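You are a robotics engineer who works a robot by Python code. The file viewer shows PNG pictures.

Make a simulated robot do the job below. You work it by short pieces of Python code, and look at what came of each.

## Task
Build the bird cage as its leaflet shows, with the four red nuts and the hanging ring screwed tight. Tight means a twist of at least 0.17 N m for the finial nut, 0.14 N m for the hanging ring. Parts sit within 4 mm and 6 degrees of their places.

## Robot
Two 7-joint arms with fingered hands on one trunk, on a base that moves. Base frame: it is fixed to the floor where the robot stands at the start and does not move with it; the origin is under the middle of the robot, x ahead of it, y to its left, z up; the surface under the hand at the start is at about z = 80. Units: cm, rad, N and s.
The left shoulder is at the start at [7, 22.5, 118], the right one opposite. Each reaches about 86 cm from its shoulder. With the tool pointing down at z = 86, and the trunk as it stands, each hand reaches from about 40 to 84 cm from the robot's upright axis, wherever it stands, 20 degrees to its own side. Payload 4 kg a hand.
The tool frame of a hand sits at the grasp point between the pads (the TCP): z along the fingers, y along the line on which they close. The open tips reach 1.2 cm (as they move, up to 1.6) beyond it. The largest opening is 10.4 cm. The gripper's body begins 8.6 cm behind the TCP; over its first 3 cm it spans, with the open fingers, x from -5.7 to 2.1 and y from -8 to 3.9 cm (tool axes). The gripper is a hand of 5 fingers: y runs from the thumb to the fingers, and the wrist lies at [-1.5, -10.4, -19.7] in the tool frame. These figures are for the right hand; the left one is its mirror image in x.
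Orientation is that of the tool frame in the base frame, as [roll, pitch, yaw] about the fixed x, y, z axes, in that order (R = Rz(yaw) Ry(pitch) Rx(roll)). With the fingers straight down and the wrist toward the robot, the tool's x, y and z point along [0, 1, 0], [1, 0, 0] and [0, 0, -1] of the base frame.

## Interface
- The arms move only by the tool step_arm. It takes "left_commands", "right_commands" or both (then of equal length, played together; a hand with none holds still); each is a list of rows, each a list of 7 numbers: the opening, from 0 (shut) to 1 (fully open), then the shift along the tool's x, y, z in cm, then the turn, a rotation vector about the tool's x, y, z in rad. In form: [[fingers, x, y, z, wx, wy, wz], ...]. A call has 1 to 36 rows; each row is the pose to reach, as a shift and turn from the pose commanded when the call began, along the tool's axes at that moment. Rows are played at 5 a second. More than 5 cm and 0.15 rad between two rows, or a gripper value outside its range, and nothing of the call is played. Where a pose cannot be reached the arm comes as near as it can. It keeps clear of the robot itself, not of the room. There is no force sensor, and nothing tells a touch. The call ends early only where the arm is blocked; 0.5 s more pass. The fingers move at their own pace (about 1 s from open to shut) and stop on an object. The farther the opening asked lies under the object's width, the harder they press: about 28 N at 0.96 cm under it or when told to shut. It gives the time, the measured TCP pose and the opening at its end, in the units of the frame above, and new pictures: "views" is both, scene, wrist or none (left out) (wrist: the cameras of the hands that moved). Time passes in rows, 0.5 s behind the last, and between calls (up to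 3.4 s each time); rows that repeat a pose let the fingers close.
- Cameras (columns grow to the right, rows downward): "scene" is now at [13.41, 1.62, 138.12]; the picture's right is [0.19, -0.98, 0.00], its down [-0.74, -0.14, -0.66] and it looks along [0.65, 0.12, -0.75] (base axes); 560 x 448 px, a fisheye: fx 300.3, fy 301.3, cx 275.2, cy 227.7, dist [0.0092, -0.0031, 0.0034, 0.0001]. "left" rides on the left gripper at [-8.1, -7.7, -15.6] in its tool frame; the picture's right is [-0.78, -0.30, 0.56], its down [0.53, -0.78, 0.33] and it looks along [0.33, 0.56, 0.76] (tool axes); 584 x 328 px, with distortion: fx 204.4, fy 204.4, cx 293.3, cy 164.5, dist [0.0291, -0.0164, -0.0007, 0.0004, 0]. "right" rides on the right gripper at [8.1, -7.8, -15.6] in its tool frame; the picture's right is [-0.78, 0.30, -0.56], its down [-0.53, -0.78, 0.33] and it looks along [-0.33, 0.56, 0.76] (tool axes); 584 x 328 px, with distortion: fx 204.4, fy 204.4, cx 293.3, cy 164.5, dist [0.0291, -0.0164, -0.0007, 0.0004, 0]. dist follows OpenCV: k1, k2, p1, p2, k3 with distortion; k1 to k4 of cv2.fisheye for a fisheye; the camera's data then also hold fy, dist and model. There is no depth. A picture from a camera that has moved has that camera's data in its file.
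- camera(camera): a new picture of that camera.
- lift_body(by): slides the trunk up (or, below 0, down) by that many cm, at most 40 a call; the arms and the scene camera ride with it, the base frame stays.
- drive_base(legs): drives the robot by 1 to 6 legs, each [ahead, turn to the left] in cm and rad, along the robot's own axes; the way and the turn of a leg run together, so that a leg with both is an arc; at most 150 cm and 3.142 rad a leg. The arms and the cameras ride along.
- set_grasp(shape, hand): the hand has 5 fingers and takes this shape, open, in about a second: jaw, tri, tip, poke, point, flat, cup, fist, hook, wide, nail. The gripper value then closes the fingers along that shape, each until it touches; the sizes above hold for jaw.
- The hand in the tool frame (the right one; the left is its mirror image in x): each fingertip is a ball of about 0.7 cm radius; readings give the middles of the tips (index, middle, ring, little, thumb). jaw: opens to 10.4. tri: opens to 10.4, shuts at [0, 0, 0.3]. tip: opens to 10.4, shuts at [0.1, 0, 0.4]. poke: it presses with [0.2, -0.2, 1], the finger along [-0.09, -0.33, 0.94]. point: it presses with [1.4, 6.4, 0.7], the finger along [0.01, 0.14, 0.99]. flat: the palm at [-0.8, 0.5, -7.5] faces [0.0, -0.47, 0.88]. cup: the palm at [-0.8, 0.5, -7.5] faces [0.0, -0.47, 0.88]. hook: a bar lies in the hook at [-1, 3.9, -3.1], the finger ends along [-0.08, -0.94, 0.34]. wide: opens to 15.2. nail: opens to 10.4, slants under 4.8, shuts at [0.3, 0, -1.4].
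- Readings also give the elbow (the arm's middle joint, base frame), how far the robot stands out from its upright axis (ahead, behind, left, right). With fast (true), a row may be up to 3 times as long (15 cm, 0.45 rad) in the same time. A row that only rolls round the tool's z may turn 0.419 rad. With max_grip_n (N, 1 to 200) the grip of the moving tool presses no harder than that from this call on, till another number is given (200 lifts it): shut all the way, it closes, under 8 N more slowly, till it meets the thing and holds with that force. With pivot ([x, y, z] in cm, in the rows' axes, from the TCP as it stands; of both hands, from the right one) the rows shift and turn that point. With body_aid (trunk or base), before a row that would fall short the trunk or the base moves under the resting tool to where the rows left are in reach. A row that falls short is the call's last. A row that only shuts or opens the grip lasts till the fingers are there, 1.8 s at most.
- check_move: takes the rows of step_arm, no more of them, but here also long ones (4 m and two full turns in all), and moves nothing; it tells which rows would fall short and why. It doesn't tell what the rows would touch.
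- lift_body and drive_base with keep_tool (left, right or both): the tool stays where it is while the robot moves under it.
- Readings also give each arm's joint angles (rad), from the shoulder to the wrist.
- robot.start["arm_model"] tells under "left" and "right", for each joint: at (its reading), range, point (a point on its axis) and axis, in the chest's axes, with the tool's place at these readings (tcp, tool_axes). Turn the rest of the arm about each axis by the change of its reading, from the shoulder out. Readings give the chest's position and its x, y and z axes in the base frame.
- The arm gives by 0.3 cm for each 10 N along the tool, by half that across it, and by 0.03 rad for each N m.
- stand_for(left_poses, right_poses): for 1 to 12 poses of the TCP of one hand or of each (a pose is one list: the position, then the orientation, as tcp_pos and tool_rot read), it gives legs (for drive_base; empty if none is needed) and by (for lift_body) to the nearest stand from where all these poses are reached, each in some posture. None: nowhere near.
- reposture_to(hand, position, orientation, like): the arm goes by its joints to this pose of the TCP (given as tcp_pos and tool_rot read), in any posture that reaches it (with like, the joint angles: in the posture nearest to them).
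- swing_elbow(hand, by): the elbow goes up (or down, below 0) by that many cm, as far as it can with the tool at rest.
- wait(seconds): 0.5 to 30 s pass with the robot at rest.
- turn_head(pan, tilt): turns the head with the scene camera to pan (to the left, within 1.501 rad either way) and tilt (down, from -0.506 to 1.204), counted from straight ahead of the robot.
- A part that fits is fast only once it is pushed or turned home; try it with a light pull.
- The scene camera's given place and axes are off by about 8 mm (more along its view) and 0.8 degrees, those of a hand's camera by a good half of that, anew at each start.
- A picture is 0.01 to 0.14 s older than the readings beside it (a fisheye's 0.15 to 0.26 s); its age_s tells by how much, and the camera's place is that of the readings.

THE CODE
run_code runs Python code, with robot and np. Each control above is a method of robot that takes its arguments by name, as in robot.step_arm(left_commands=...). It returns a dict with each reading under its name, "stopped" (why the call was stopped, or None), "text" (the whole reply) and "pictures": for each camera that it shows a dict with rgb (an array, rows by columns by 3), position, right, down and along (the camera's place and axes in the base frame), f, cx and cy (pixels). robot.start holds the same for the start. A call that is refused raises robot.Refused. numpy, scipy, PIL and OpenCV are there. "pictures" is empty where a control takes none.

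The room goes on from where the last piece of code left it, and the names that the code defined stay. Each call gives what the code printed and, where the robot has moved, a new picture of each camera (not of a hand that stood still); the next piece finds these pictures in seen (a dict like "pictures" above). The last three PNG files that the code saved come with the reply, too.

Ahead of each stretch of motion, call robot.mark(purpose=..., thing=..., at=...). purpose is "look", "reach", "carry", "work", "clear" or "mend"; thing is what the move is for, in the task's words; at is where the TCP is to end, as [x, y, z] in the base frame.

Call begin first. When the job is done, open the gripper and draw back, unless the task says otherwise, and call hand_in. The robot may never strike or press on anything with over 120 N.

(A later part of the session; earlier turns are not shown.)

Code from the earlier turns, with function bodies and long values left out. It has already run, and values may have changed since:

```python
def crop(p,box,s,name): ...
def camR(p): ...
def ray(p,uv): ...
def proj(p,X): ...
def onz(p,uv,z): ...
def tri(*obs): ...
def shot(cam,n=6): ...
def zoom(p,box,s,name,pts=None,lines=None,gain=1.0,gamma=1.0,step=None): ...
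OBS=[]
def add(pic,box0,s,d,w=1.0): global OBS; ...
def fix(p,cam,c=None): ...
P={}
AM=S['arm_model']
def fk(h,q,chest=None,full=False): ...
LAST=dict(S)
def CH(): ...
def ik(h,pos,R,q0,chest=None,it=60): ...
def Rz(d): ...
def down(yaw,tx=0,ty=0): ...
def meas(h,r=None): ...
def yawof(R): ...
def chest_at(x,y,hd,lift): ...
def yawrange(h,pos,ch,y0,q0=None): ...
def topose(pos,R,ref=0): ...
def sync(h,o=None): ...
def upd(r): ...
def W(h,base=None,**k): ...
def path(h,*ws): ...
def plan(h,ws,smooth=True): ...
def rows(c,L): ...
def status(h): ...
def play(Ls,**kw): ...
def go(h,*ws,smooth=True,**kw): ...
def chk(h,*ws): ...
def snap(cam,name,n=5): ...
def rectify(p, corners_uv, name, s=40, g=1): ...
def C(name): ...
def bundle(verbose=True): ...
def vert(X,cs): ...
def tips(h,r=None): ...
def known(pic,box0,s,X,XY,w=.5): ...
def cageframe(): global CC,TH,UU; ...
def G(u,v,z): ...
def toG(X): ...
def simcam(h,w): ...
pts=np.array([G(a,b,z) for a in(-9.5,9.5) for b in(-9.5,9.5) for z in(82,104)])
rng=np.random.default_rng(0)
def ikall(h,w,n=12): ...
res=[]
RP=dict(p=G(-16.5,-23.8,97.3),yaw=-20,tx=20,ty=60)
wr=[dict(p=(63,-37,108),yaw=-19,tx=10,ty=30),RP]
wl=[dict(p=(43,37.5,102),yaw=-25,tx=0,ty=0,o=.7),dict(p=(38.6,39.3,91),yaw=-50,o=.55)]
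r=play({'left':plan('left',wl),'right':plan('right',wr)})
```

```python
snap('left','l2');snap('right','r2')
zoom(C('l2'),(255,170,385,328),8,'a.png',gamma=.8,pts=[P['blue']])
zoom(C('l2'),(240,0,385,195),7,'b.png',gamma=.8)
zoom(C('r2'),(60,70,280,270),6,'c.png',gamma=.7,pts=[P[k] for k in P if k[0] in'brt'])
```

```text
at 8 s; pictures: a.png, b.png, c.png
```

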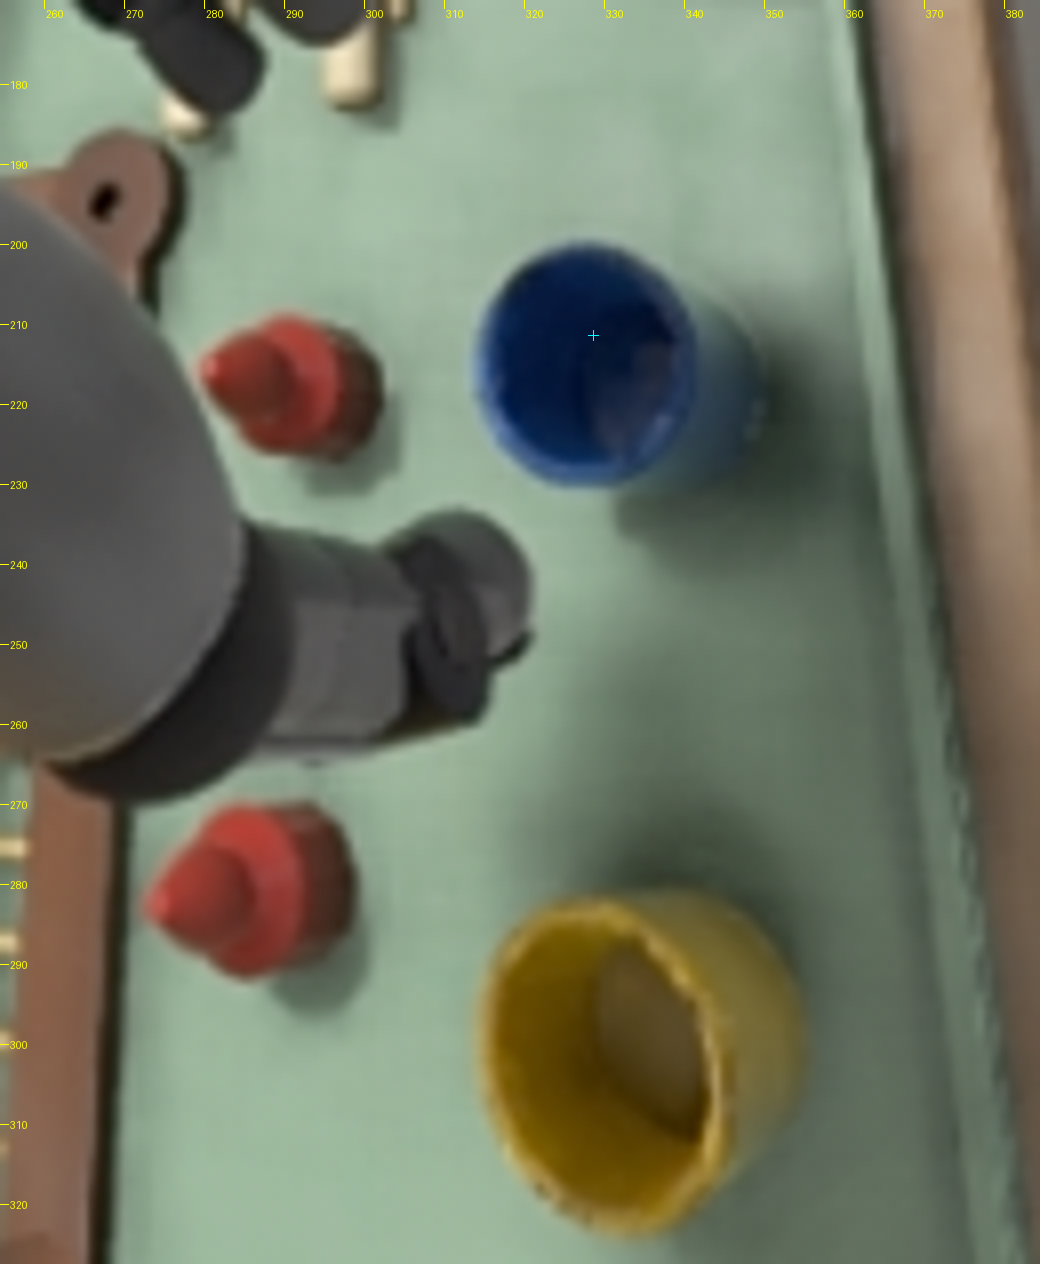

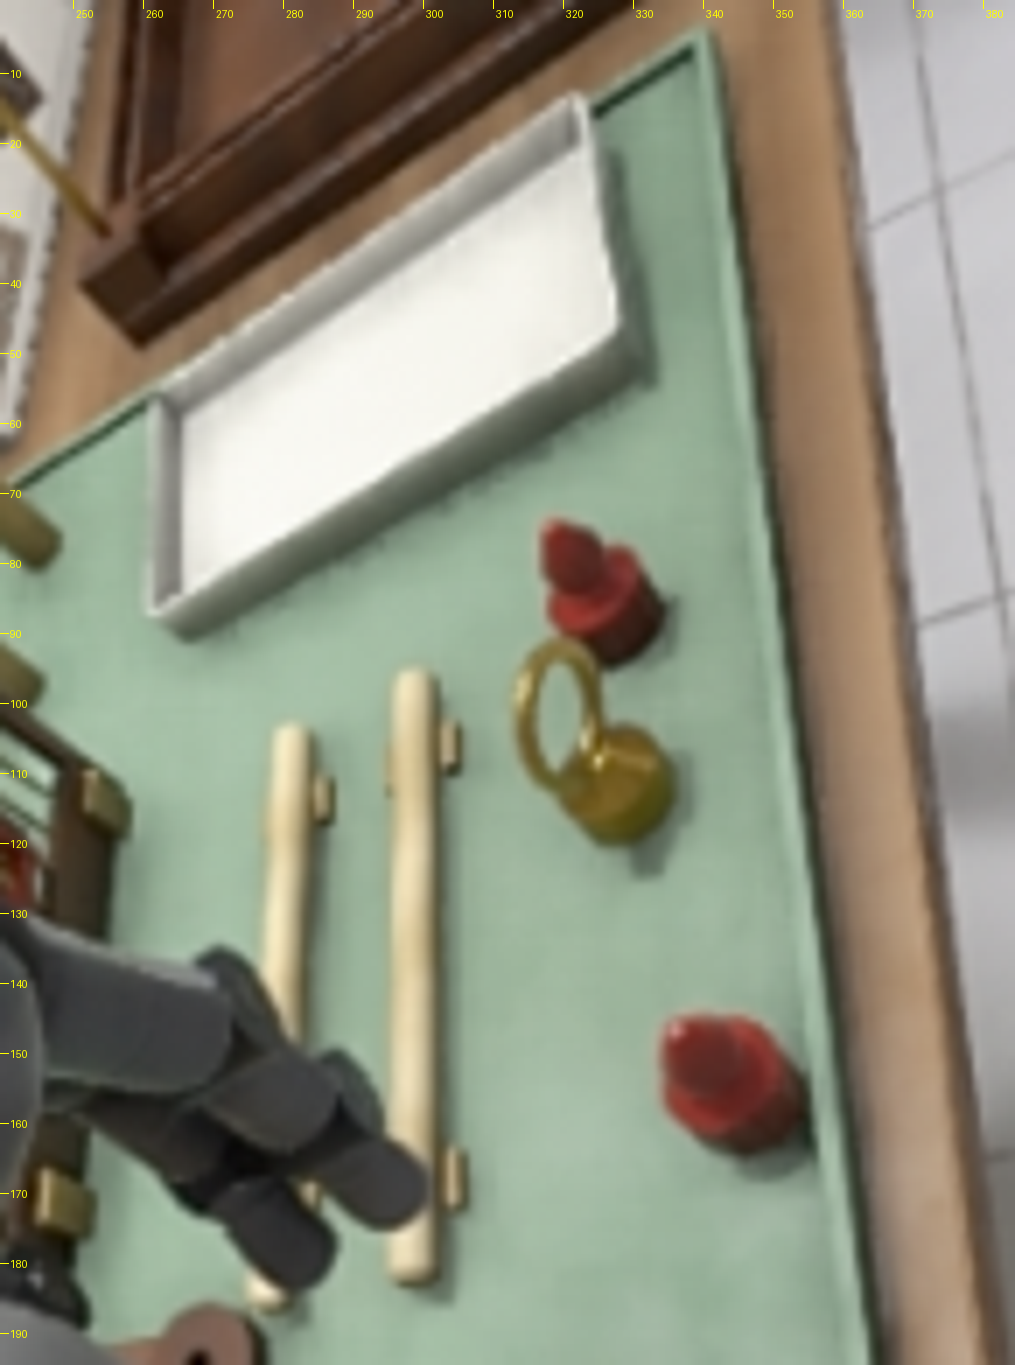

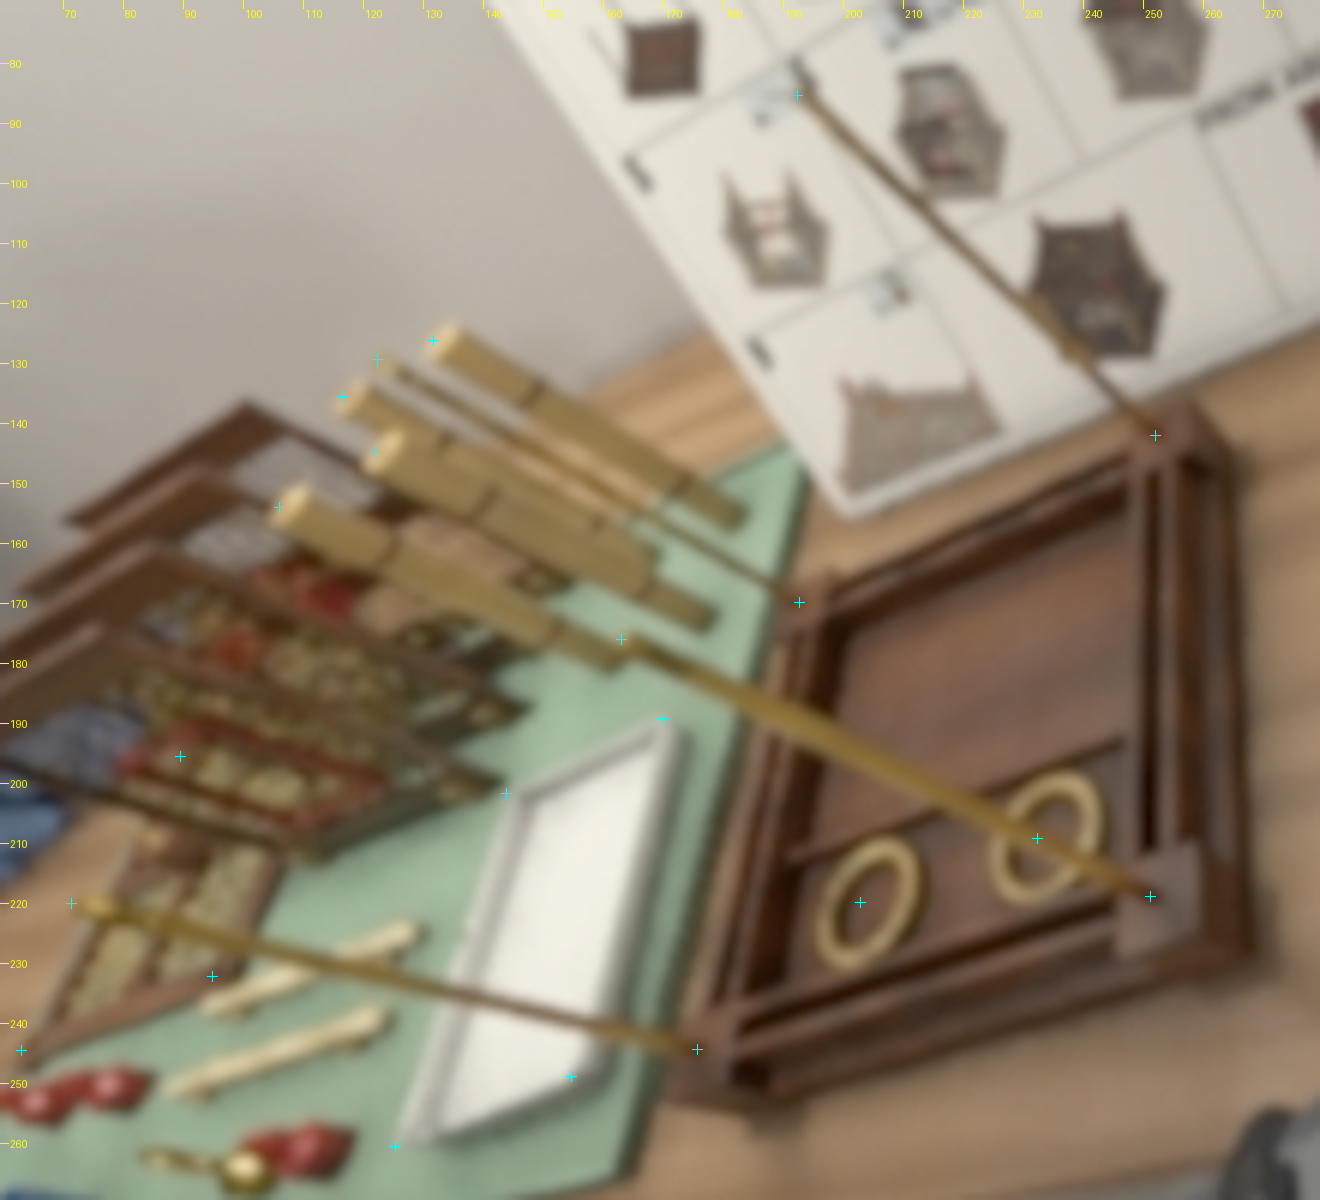

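```python
add('l2',(255,170),8,dict(blue=(586,365),yel=(607,1060),rfNR=(105,201),n1=(152,905),n2=(208,373)))
add('l2',(240,0),7,dict(n3=(676,1025),n4=(551,525),trFL=(148,616),trFR=(153,394),trNR=(580,92),trNL=(622,324),matNR=(704,28),bFL=(111,238)))
add('l2',(240,0),7,dict(p1R=(292,727),p2R=(414,674),p2L=(411,1276),p1L=(268,1301)),.5)
add('l0',(250,0),4,dict(n4=(920,884),n3=(705,1172),n2=(407,1108),n1=(285,1205)),.5)
add('sc1',(0,255),8,dict(n1=(244,745),n2=(453,703),n3=(720,931),n4=(1174,719)),.5)
add('sc0',(70,185),8,dict(n1=(320,579),n2=(546,573),n3=(770,811),n4=(1263,711)),.5)
add('r2',(60,70),6,dict(tFR=(442,339),tFL=(350,394),tNR=(383,450),tNL=(288,505),rFL=(380,360),rNL=(78,906),rNR=(620,642),bNL=(706,1049),bNR=(1153,894),bFR=(1163,436),bFL=(806,602),ringL=(868,902),ringR=(1046,837)),.8)
bundle(['b','r','t','y','n']); cageframe()
def circ(c,r,n=24,R=np.eye(3)): a=np.linspace(0,2*np.pi,n+1); return np.array(c)+np.c_[r*np.cos(a),r*np.sin(a),0*a]@R.T
zoom(C('l2'),(255,170,385,328),8,'a.png',gamma=.8,lines=[circ(P[k]-[0,0,h],1.7) for k in('blue','yel') for h in(0,3.5)]+[circ(P[k]-[0,0,h],1.1) for k in('n1','n2') for h in(2,3.5)])
```

```text
scene [-0.34  0.36  0.65] [ 0.45 -0.43 -0.11] sd [0.13 0.12 0.11]
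left [-0.27 -0.01 -0.23] [-0.03 -0.02  0.19] sd [0.1  0.11 0.12]
right [0.12 0.16 0.95] [ 0.1   0.15 -0.36] sd [0.1  0.12 0.11]
rms 0.4370679331721256 [('l0', 'w2L', array([-0.03,  0.93])), ('l0', 'n2', array([-3.54,  0.11])), ('l0', 'n1', array([-3.76,  0.44])), ('l0', array([ 56.59,  34.69, 108.93]), array([1.09, 2.04])), ('l0', array([ 56.79,  36.39, 109.31]), array([0.41, 1.42])), ('r0', 'bFL', array([-0.23,  0.94])), ('sc0', 'bNR', array([-0.4 ,  0.96])), ('sc0', array([ 56.74,  -6.98, 112.25]), array([-0.07, -1.18])), ('sc1', 'trNR', array([0.3 , 0.95]))]
bFL [70.07  0.41 83.36] [0.14 0.07 0.1 ]
bFR [ 76.35 -17.48  83.36] [0.15 0.09 0.11]
bNL [52.12 -5.88 83.35] [0.12 0.07 0.11]
bNR [ 58.44 -23.76  83.38] [0.13 0.09 0.11]
blue [38.69 39.52 84.05] [0.1  0.09 0.15]
n1 [43.31 48.89 84.67] [0.14 0.13 0.2 ]
n2 [45.08 41.25 84.63] [0.13 0.1  0.17]
n3 [39.42 30.87 84.7 ] [0.11 0.09 0.15]
n4 [45.39 18.94 84.75] [0.11 0.09 0.13]
rFL [ 70.06   0.44 100.51] [0.14 0.07 0.09]
rFR [ 76.37 -17.47 100.4 ] [0.16 0.09 0.1 ]
rNL [ 52.1   -5.89 100.63] [0.11 0.07 0.09]
rNR [ 58.42 -23.74 100.51] [0.13 0.09 0.08]
rfFL [63.48 62.91 81.77] [0.56 0.79 0.7 ]
rfNL [45.29 56.87 81.93] [0.14 0.24 0.27]
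rfNR [51.14 38.8  81.82] [0.12 0.09 0.15]
ringL [57.78 -9.68 82.25] [0.12 0.08 0.12]
ringR [ 60.43 -17.17  82.19] [0.13 0.09 0.12]
tFL [75.2  19.79 96.11] [0.15 0.08 0.1 ]
tFR [77.18 13.62 96.1 ] [0.15 0.07 0.1 ]
tNL [69.01 17.79 96.11] [0.13 0.07 0.1 ]
tNR [71.01 11.63 96.11] [0.14 0.06 0.1 ]
trFL [61.29 17.17 82.73] [0.12 0.07 0.12]
trFR [65.06  7.91 82.59] [0.13 0.07 0.13]
trNL [46.71 11.22 82.66] [0.1  0.07 0.12]
trNR [50.45  2.05 82.56] [0.11 0.07 0.12]
yel [36.23 47.9  84.07] [0.14 0.16 0.29]
cage [ 64.25 -11.68  83.36] 19.359027341929306 18.99271108707334 18.963344269172072
at 8 s; pictures: a.png
```

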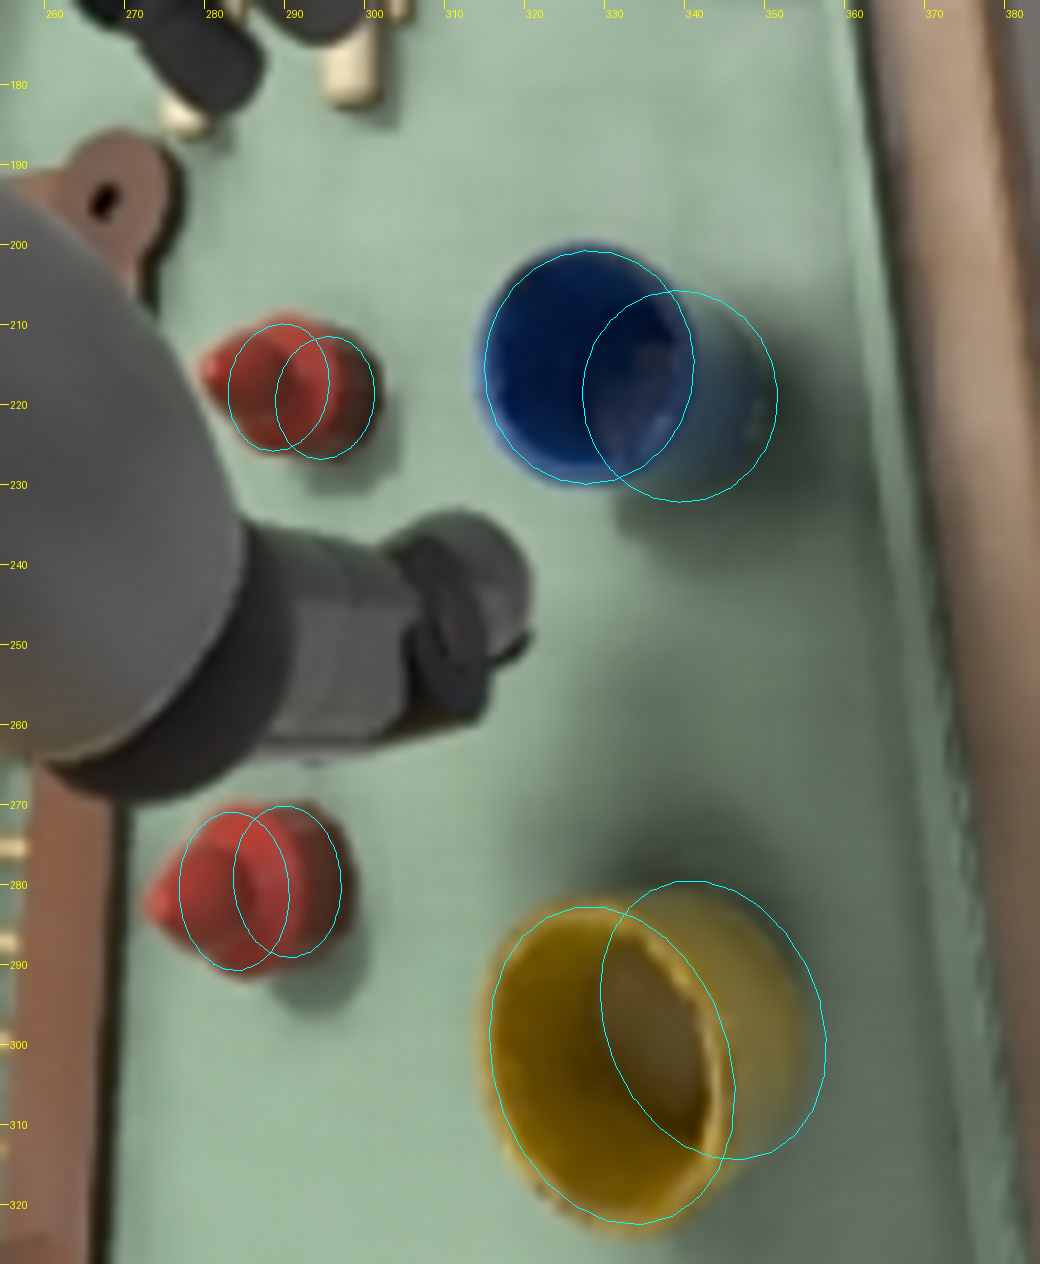

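```python
OBS=[o for o in OBS if not(o[0]=='l0' and o[1] in('n1','n2'))]
robot.mark(purpose='reach',thing='blue cup',at=[38.7,39.5,83.5])
r=go('left',dict(p=(38.72,39.5,86.5),v=3),dict(z=83.45,v=1.5))
r=go('left',dict(o=0),max_grip_n=10); print(r['left_fingertips'])
```

```text
left t 9.7 cmd [ 38.72  39.5   83.45 -50.     0.     0.     0.55] | err [-0.1   0.05  0.1 ] rot [ 0.26 -0.08 -0.06] open 5.75 q [-0.77  0.23  1.25  2.11  1.48 -1.69 -1.22] elb [7.06, 33.05, 94.75]
left t 12.2 cmd [ 38.72  39.5   83.45 -50.     0.     0.     0.  ] | err [-0.1   0.04  0.1 ] rot [ 0.26 -0.08 -0.06] open 0.0 q [-0.77  0.23  1.25  2.11  1.48 -1.69 -1.22] elb [7.06, 33.05, 94.75]
[[-0.89, 0.4, 0.38], [0.85, 0.4, 0.41], [2.56, -0.72, -5.59], [3.55, -0.88, -6.2], [-0.07, -0.73, 0.21]]
at 12 s; pictures: scene, left
```

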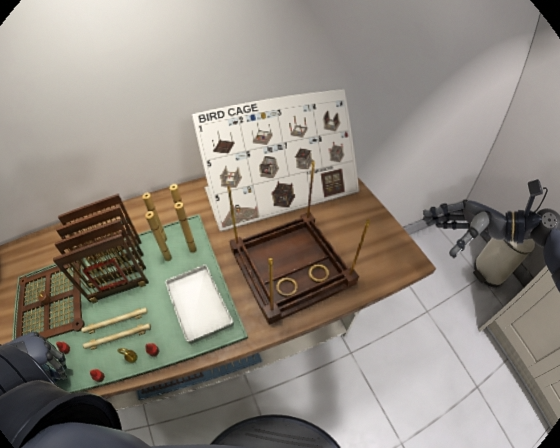

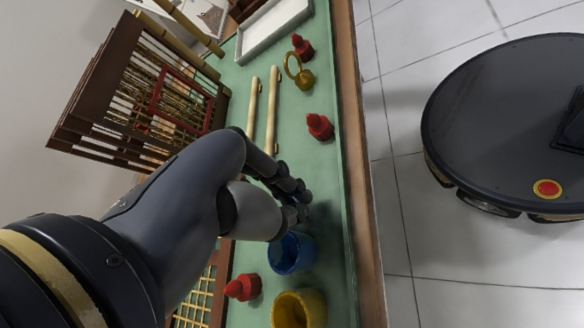

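```python
snap('left','l3')
zoom(C('l3'),(205,140,365,328),7,'a.png',gamma=.6,lines=[circ(P[k]-[0,0,h],1.75) for k in('blue','yel') for h in(0,3)],pts=tips('left'))
print(r['text'])
```

```text
time_s: 12.2
left_tcp_pos: [38.62, 39.54, 83.55]
left_tool_rot: [-3.139, -0.004, 0.697]
left_opening: 0.0
left_shape: tri
left_fingertips: [[-0.89, 0.4, 0.38], [0.85, 0.4, 0.41], [2.56, -0.72, -5.59], [3.55, -0.88, -6.2], [-0.07, -0.73, 0.21]]
left_joint angles: [-0.773, 0.234, 1.255, 2.107, 1.482, -1.693, -1.22]
left_elbow: [7.06, 33.05, 94.75]
right_tcp_pos: [56.66, -39.77, 97.51]
right_tool_rot: [-2.792, -1.046, 1.222]
right_opening: 10.34
right_shape: jaw
right_fingertips: [[0.6, 5.75, 0.3], [-1.16, 5.9, 0.36], [-2.76, 5.9, -0.04], [-4.22, 5.75, -1.92], [0.01, -5.88, 0.19]]
right_joint angles: [0.703, 1.016, -0.667, 1.532, -1.08, 1.04, -2.85]
right_elbow: [15.7, -55.54, 105.12]
left joints allow a turn about the tool's z of: [2.793, -1.047]
trunk travel left (down, up): [-67.7, 26.3]
robot x, y, heading: [11.97, -2.0, -0.306]
stands out: [62.6, 27.0, 60.5, 57.3]
chest position: [11.86, -1.92, 118.13]
chest axes: [[0.9542, -0.2991, -0.0001], [0.2991, 0.9542, 0.0], [0.0001, 0.0, 1.0]]
head pan, tilt: [0.188, 0.846]
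at 12 s; pictures: a.png
```

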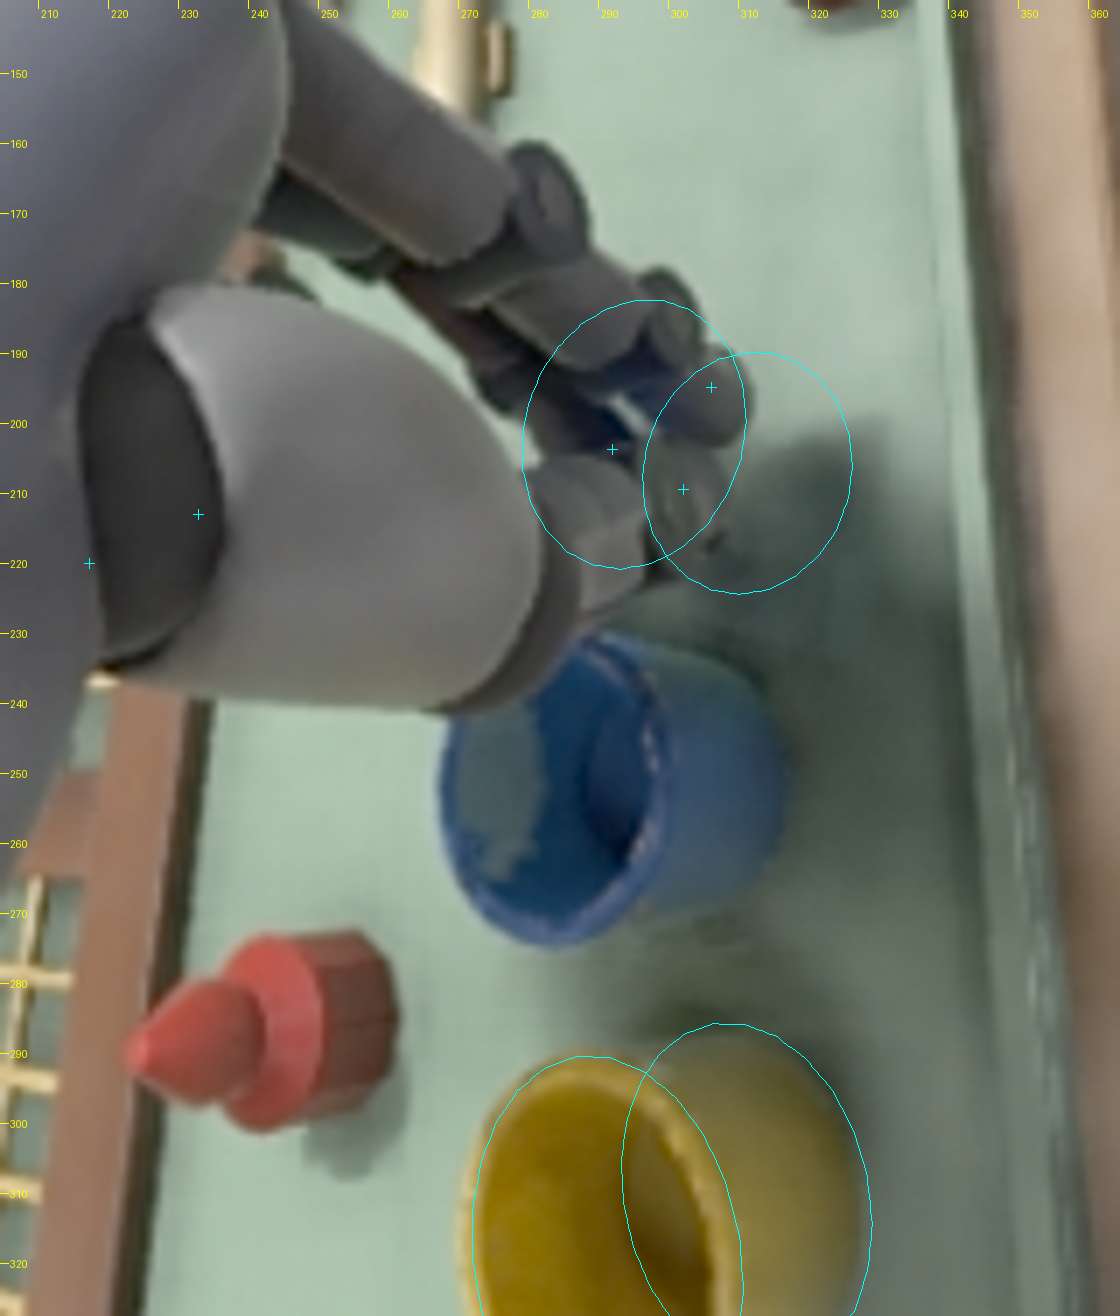

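```python
c=C('l3'); px=lambda b,s,X,Y:np.array([b[0]+X/s-.5,b[1]+Y/s-.5])
b2=onz(c,px((205,140),7,553,790),84.05); p,R=meas('left'); print(b2,(b2-p)@R)
zoom(c,(200,0,365,150),7,'a.png',gamma=.7,pts=[P[k] for k in('n3','n4','trFL','trNL','p1R','p2R')])
zoom(c,(205,140,365,328),7,'b.png',gamma=.6,lines=[circ(b2-[0,0,h],rr) for h,rr in((0,1.78),(3,1.6))],pts=[P['n1'],P['n2']])
print(tri((C('l2'),px((255,170),8,152,905)),(c,px((205,140),7,127,1056))))
```

```text
[38.37 43.93 84.05] [ 2.62 -3.53 -0.48]
(array([43.07, 48.8 , 85.03]), [array([0. , 0.3]), array([ 0. , -0.4])])
at 12 s; pictures: a.png, b.png
```

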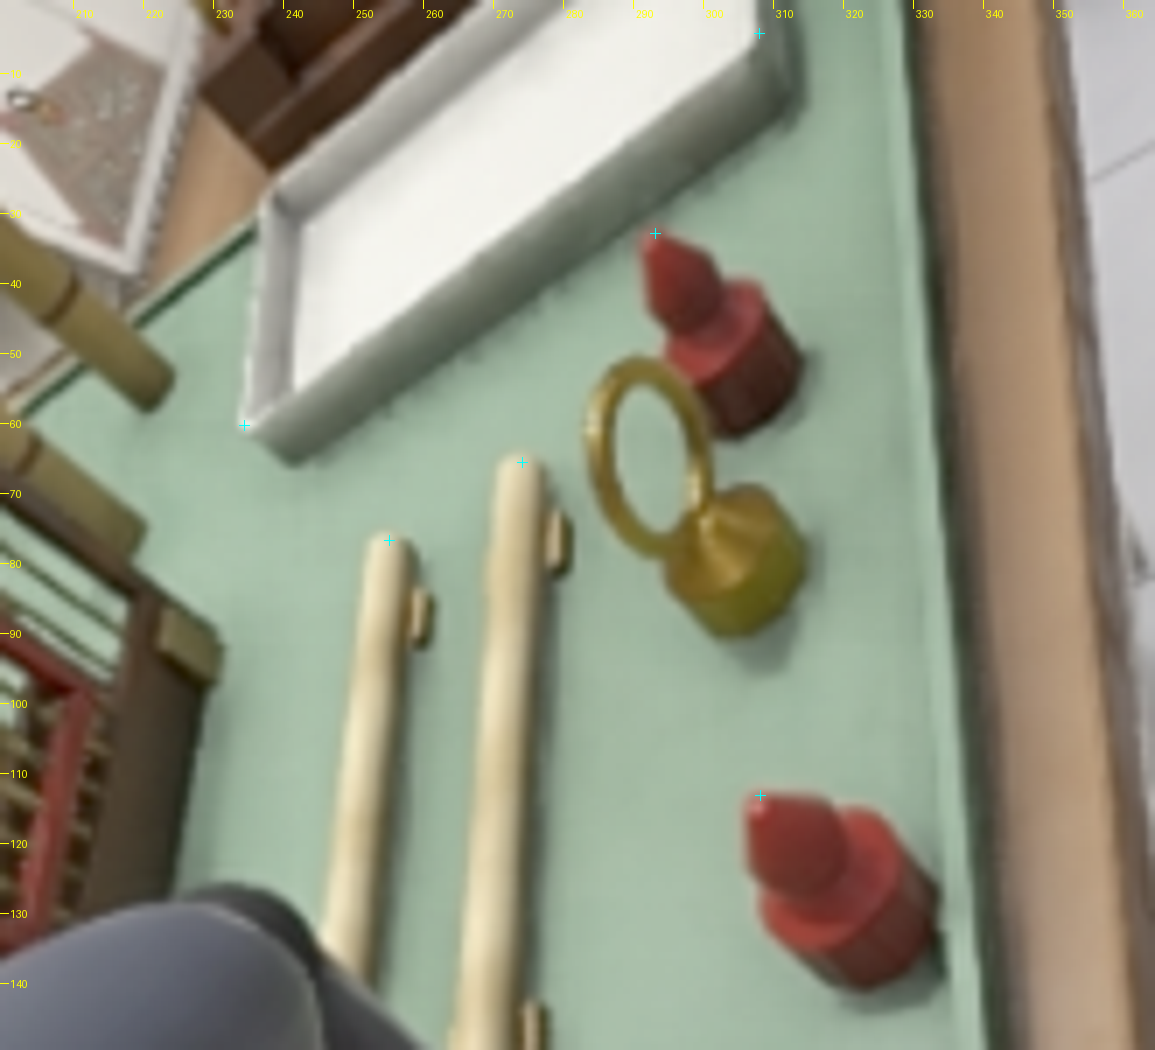

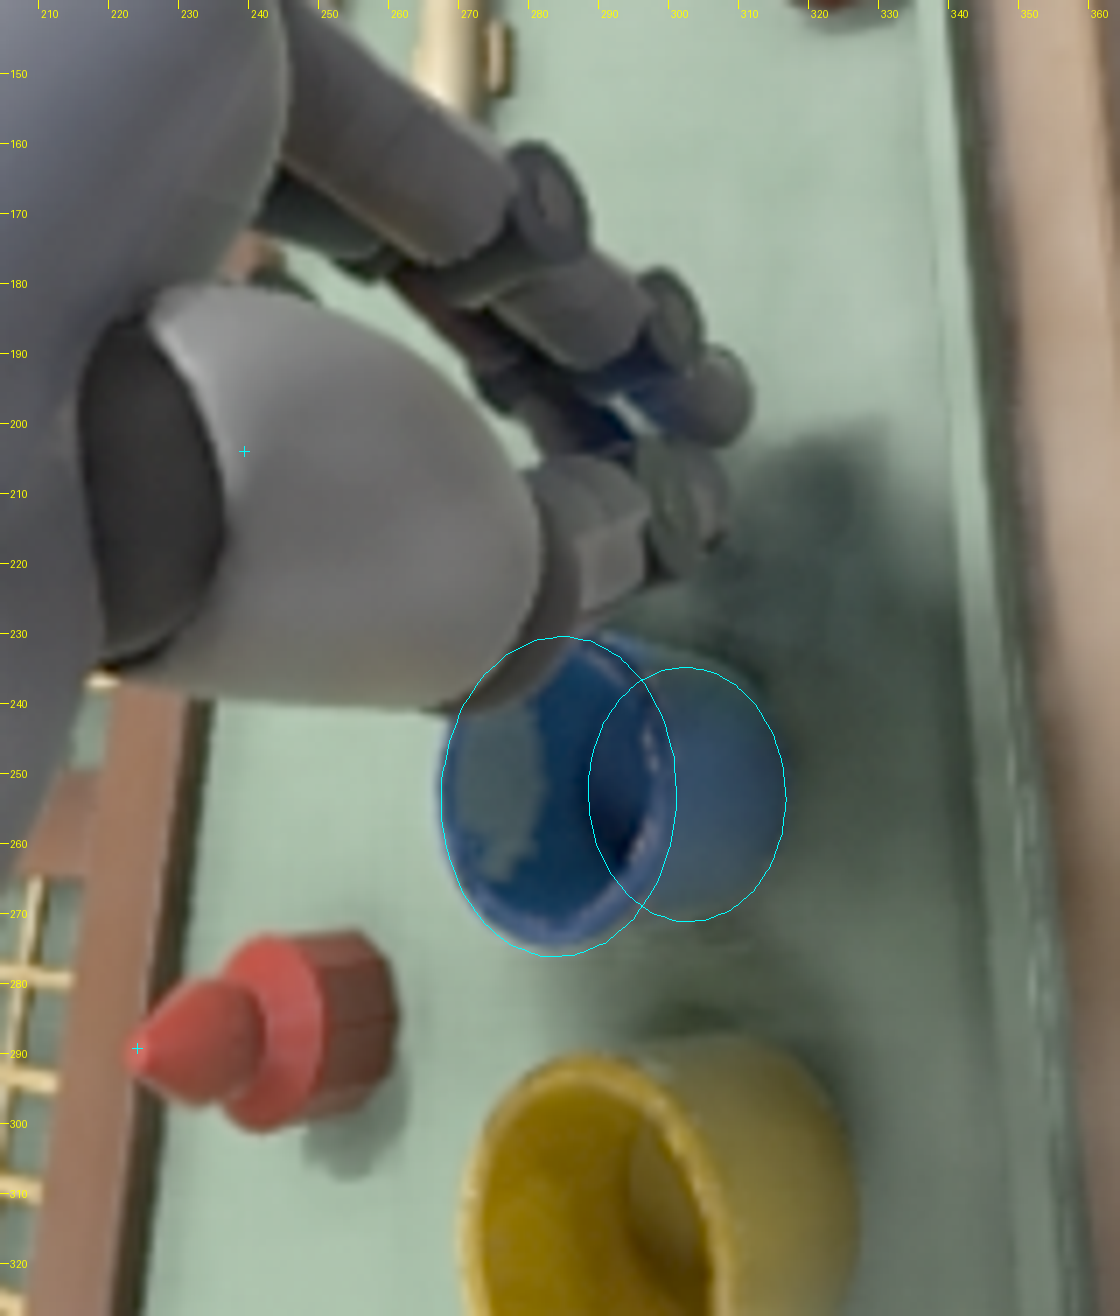

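```python
add('l3',(200,0),7,dict(n4=(651,235),n3=(755,802),trFL=(243,427),trFR=(268,186)))
add('l3',(205,140),7,dict(n1=(127,1056)))
robot.mark(purpose='mend',thing='blue cup',at=[38.4,43.9,83.2])
w=[dict(z=86.7,v=2),dict(p=(38.4,42.5,87.5),yaw=-25,o=.5),dict(p=(38.42,43.88,86.3),yaw=-8,o=.48)]
chk('left',*w)
r=go('left',*w); print(r['left_fingertips'])
snap('left','l4'); zoom(C('l4'),(215,130,375,328),7,'a.png',gamma=.6,lines=[circ(b2-[0,0,h],rr) for h,rr in((0,1.78),(3,1.6))],pts=list(tips('left'))+[P['n1'],P['n2']])
```

```text
every row is in reach
left fingertips at the last pose, as now bent (base frame): [[38.6, 43.0, 86.0], [38.8, 44.7, 86.0], [38.1, 46.5, 92.0], [38.1, 47.6, 92.6], [37.8, 44.0, 86.1]]
left t 15.0 cmd [38.42 43.88 86.3  -8.    0.    0.    0.48] | err [-0.09  0.1   0.03] rot [-0.1   0.11  0.05] open 4.98 q [-0.74  0.1   1.43  2.23  1.28 -1.52 -0.67] elb [5.83, 29.12, 93.89]
[[-0.89, 3.23, 0.36], [0.86, 3.18, 0.43], [2.56, -0.72, -5.59], [3.55, -0.88, -6.2], [0.0, -3.31, 0.29]]
at 15 s; pictures: scene, left, a.png
```

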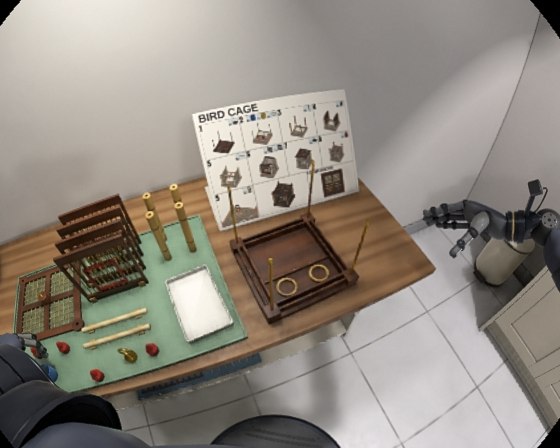

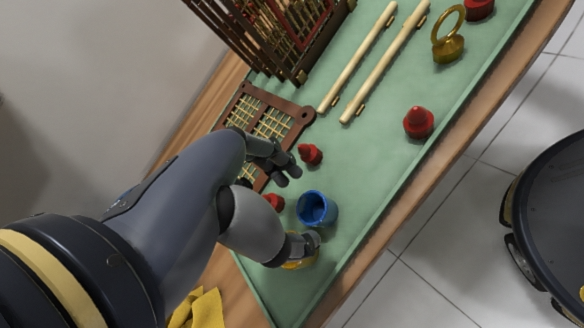

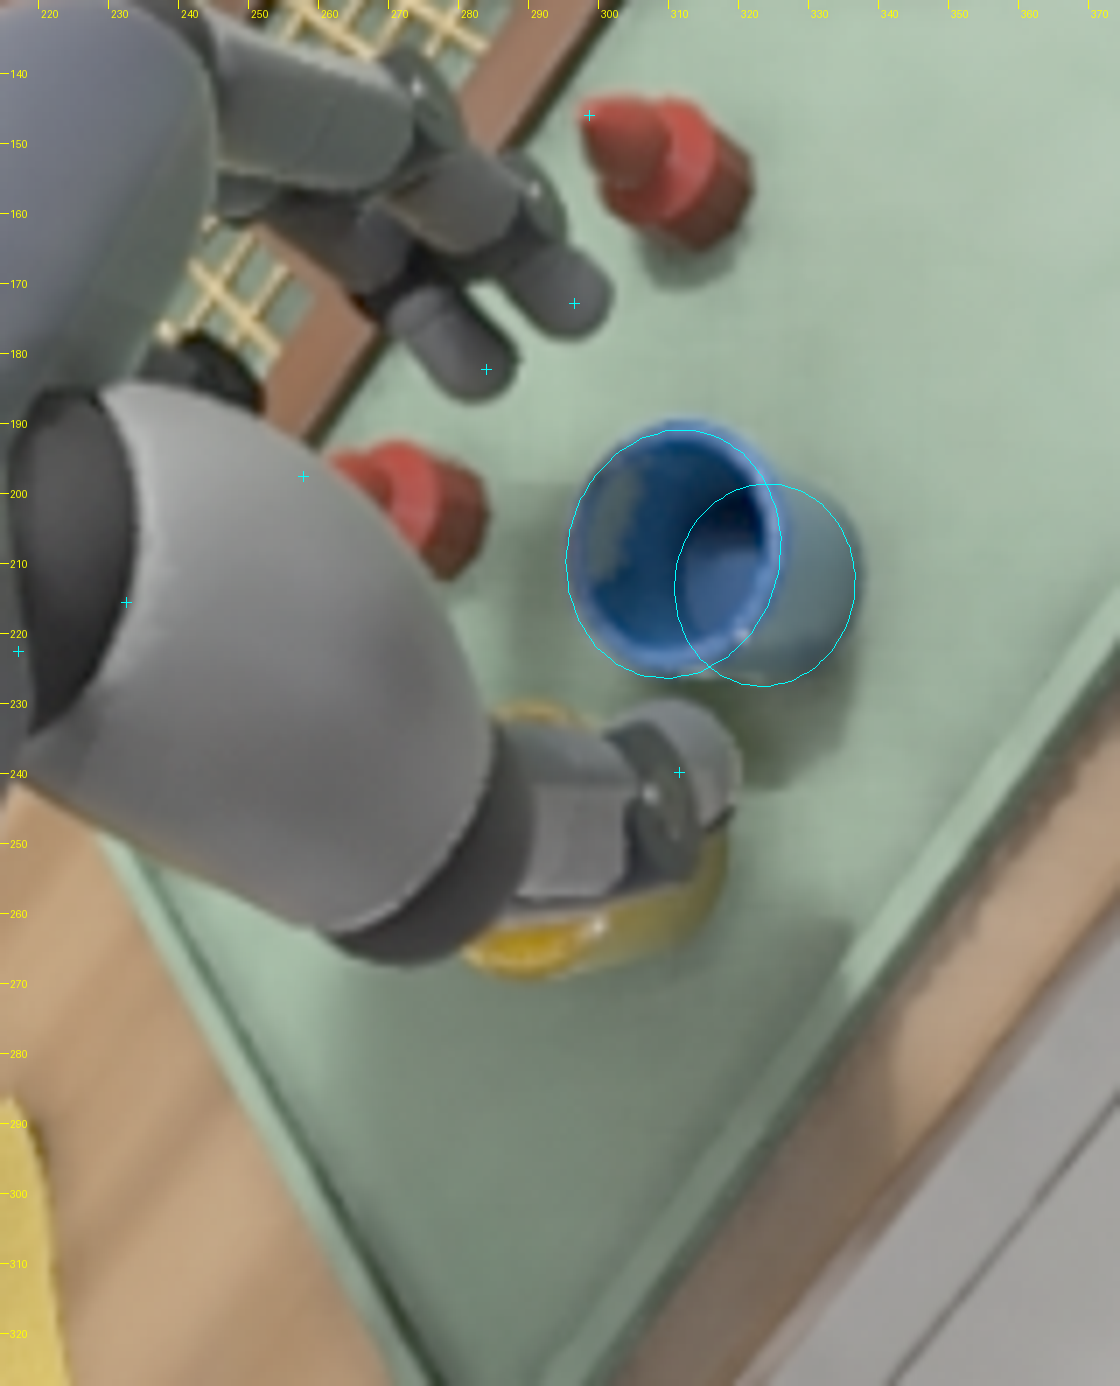

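```python
add('l3',(205,140),7,dict(blue2=(553,786)))
add('l4',(215,130),7,dict(blue2=(680,545),n2=(586,113)))
add('l4',(0,0),1,dict(rfNR=(305,114.3)),.5)
bundle(['bl','n','y'])
b=P['blue2']
r=go('left',dict(p=(b[0]+.08,b[1]-.06,83.1),v=1.5))
r=go('left',dict(o=.35),max_grip_n=6); print(r['left_fingertips'])
snap('left','l5'); zoom(C('l5'),(245,150,345,260),10,'a.png',gamma=.6,lines=[circ(b-[0,0,h],rr) for h,rr in((0,1.75),(3,1.6))],pts=list(tips('left')))
```

```text
scene [-0.36  0.36  0.69] [ 0.48 -0.41 -0.11] sd [0.13 0.12 0.11]
left [-0.27 -0.   -0.19] [-0.03 -0.03  0.17] sd [0.08 0.1  0.1 ]
right [0.12 0.14 0.97] [ 0.1   0.16 -0.35] sd [0.1  0.12 0.1 ]
rms 0.3339085824826781 [('l0', 'w2L', array([-0.04,  0.91])), ('l0', 'n3', array([-0.91,  0.79])), ('l0', array([ 56.59,  34.69, 108.93]), array([0.95, 2.15])), ('l0', array([ 56.79,  36.39, 109.31]), array([0.24, 1.54])), ('r0', 'bFL', array([-0.22,  0.93])), ('sc0', 'bNR', array([-0.41,  0.95])), ('sc0', array([ 56.74,  -6.98, 112.25]), array([-0.  , -1.12])), ('sc1', 'trNR', array([0.31, 0.94]))]
blue [38.76 39.54 83.99] [0.09 0.08 0.14]
blue2 [38.37 43.83 83.99] [0.19 0.11 0.31]
n1 [43.36 48.95 84.68] [0.17 0.13 0.21]
n2 [45.18 41.33 84.6 ] [0.16 0.09 0.2 ]
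n3 [39.5  30.89 84.63] [0.1  0.08 0.13]
n4 [45.44 18.94 84.73] [0.1  0.08 0.11]
yel [36.32 47.98 83.95] [0.14 0.15 0.28]
left t 16.4 cmd [38.45 43.77 83.1  -8.    0.    0.    0.48] | err [ 0.08 -0.01  0.15] rot [-0.1   0.11 -0.07] open 4.98 q [-0.72  0.05  1.37  2.18  1.23 -1.46 -0.75] elb [5.91, 27.37, 93.51]
left t 17.5 cmd [38.45 43.77 83.1  -8.    0.    0.    0.35] | err [ 0.09 -0.01  0.17] rot [ 0.01  0.09 -0.07] open 3.71 q [-0.72  0.05  1.37  2.18  1.23 -1.46 -0.75] elb [5.86, 27.62, 92.94]
[[-0.91, 2.5, 0.45], [0.91, 2.48, 0.29], [2.56, -0.72, -5.59], [3.55, -0.88, -6.2], [-0.08, -2.52, 0.37]]
at 18 s; pictures: scene, left, a.png
```

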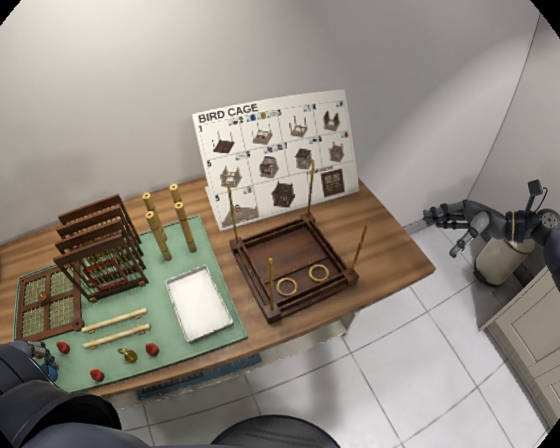

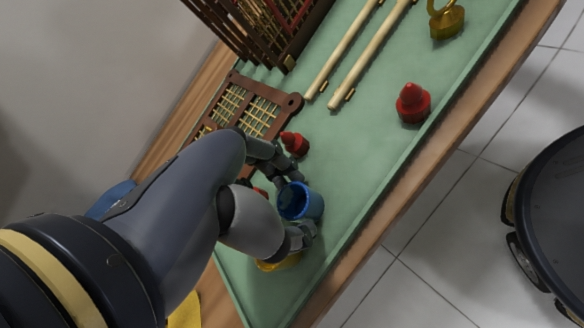

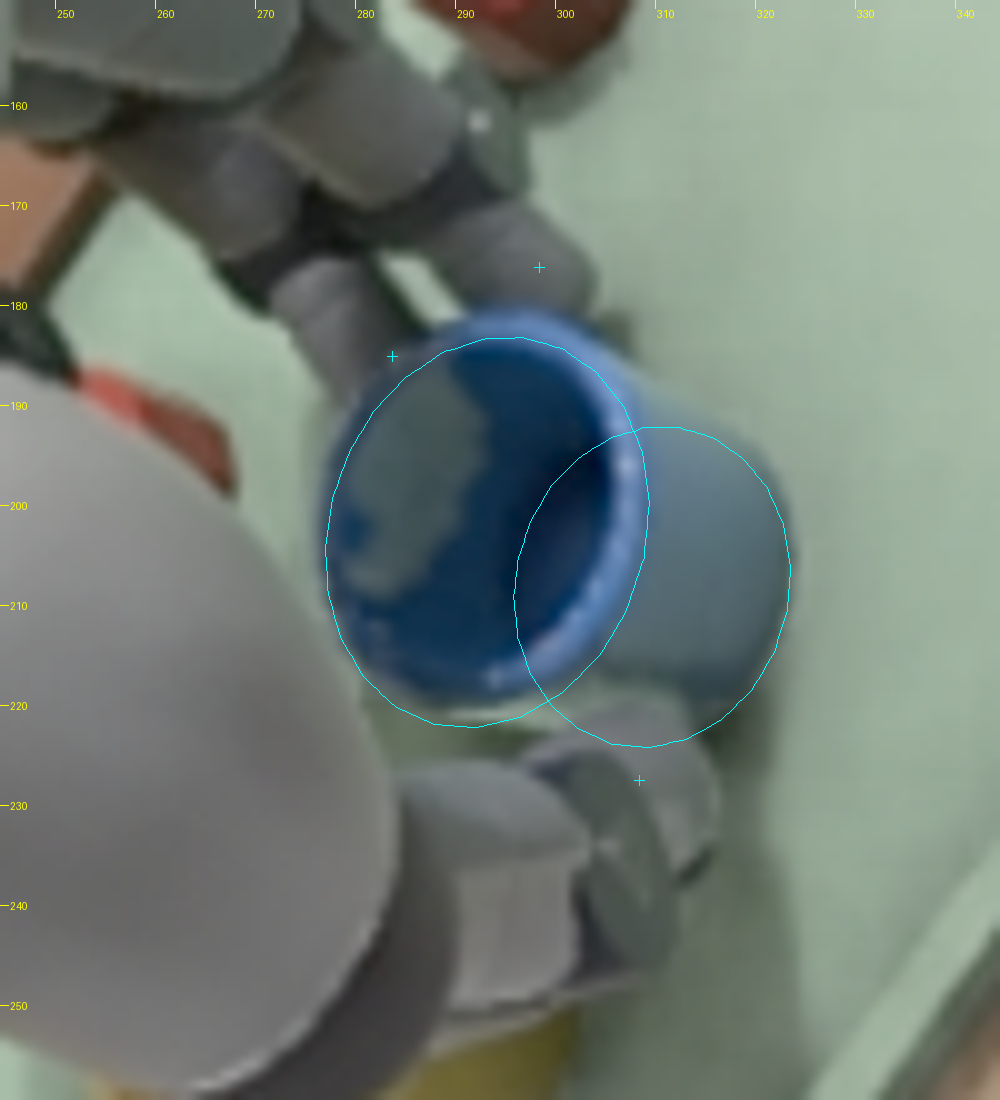

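```python
r=go('left',dict(o=.29),max_grip_n=6); print(r['left_fingertips'])
snap('left','l5'); zoom(C('l5'),(245,150,345,260),10,'a.png',gamma=.6,lines=[circ(b-[0,0,h],rr) for h,rr in((0,1.75),(3,1.6))],pts=list(tips('left')))
```

```text
left t 18.8 cmd [38.45 43.77 83.1  -8.    0.    0.    0.29] | err [ 0.09 -0.01  0.17] rot [ 0.01  0.09 -0.07] open 3.02 q [-0.72  0.05  1.37  2.18  1.23 -1.46 -0.75] elb [5.86, 27.62, 92.94]
[[-0.86, 2.26, 0.45], [0.89, 2.27, 0.46], [2.53, -0.7, -6.14], [3.6, -0.67, -6.73], [-0.04, -2.1, 0.33]]
at 19 s; pictures: scene, left, a.png
```

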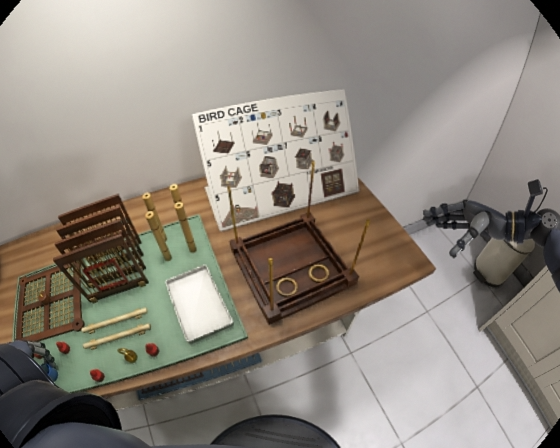

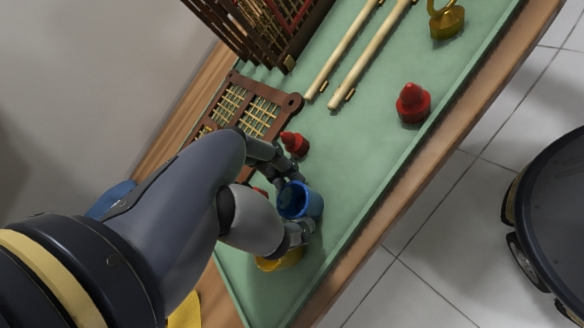

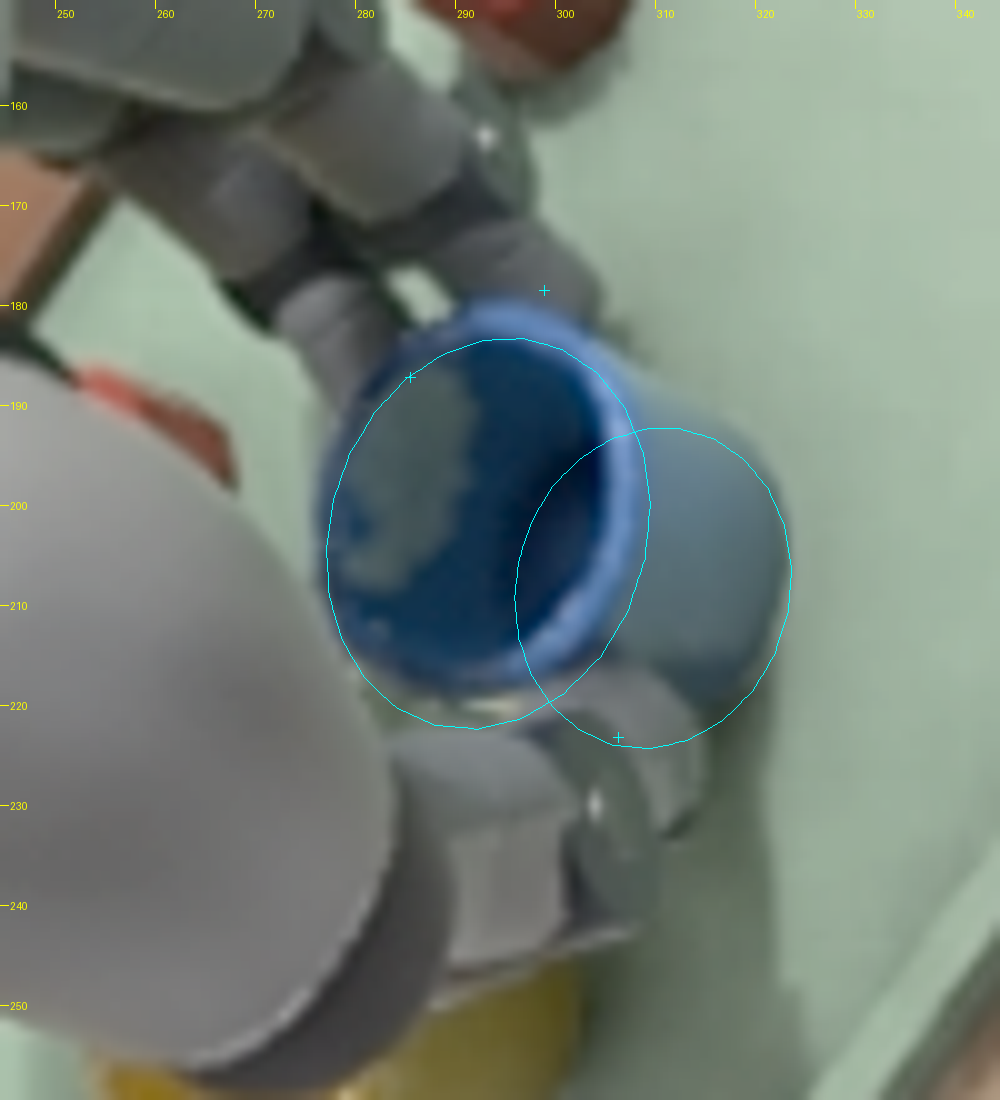

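```python
robot.mark(purpose='carry',thing='blue cup',at=list(G(-5.5,-4,84)))
r=go('left',dict(z=85.5,v=1.5)); print(r['left_fingertips'])
snap('left','l6'); zoom(C('l6'),(245,150,345,260),10,'a.png',gamma=.6,pts=list(tips('left')))
```

```text
left t 19.7 cmd [38.45 43.77 85.5  -8.    0.    0.    0.29] | err [-0.09  0.04  0.05] rot [ 0.01  0.09 -0.07] open 3.04 q [-0.73  0.08  1.42  2.22  1.26 -1.51 -0.69] elb [5.79, 28.6, 93.62]
[[-0.86, 2.26, 0.45], [0.78, 2.28, 0.42], [2.51, -0.62, -5.76], [3.62, -0.79, -6.5], [-0.06, -2.33, 0.23]]
at 20 s; pictures: scene, left, a.png
```

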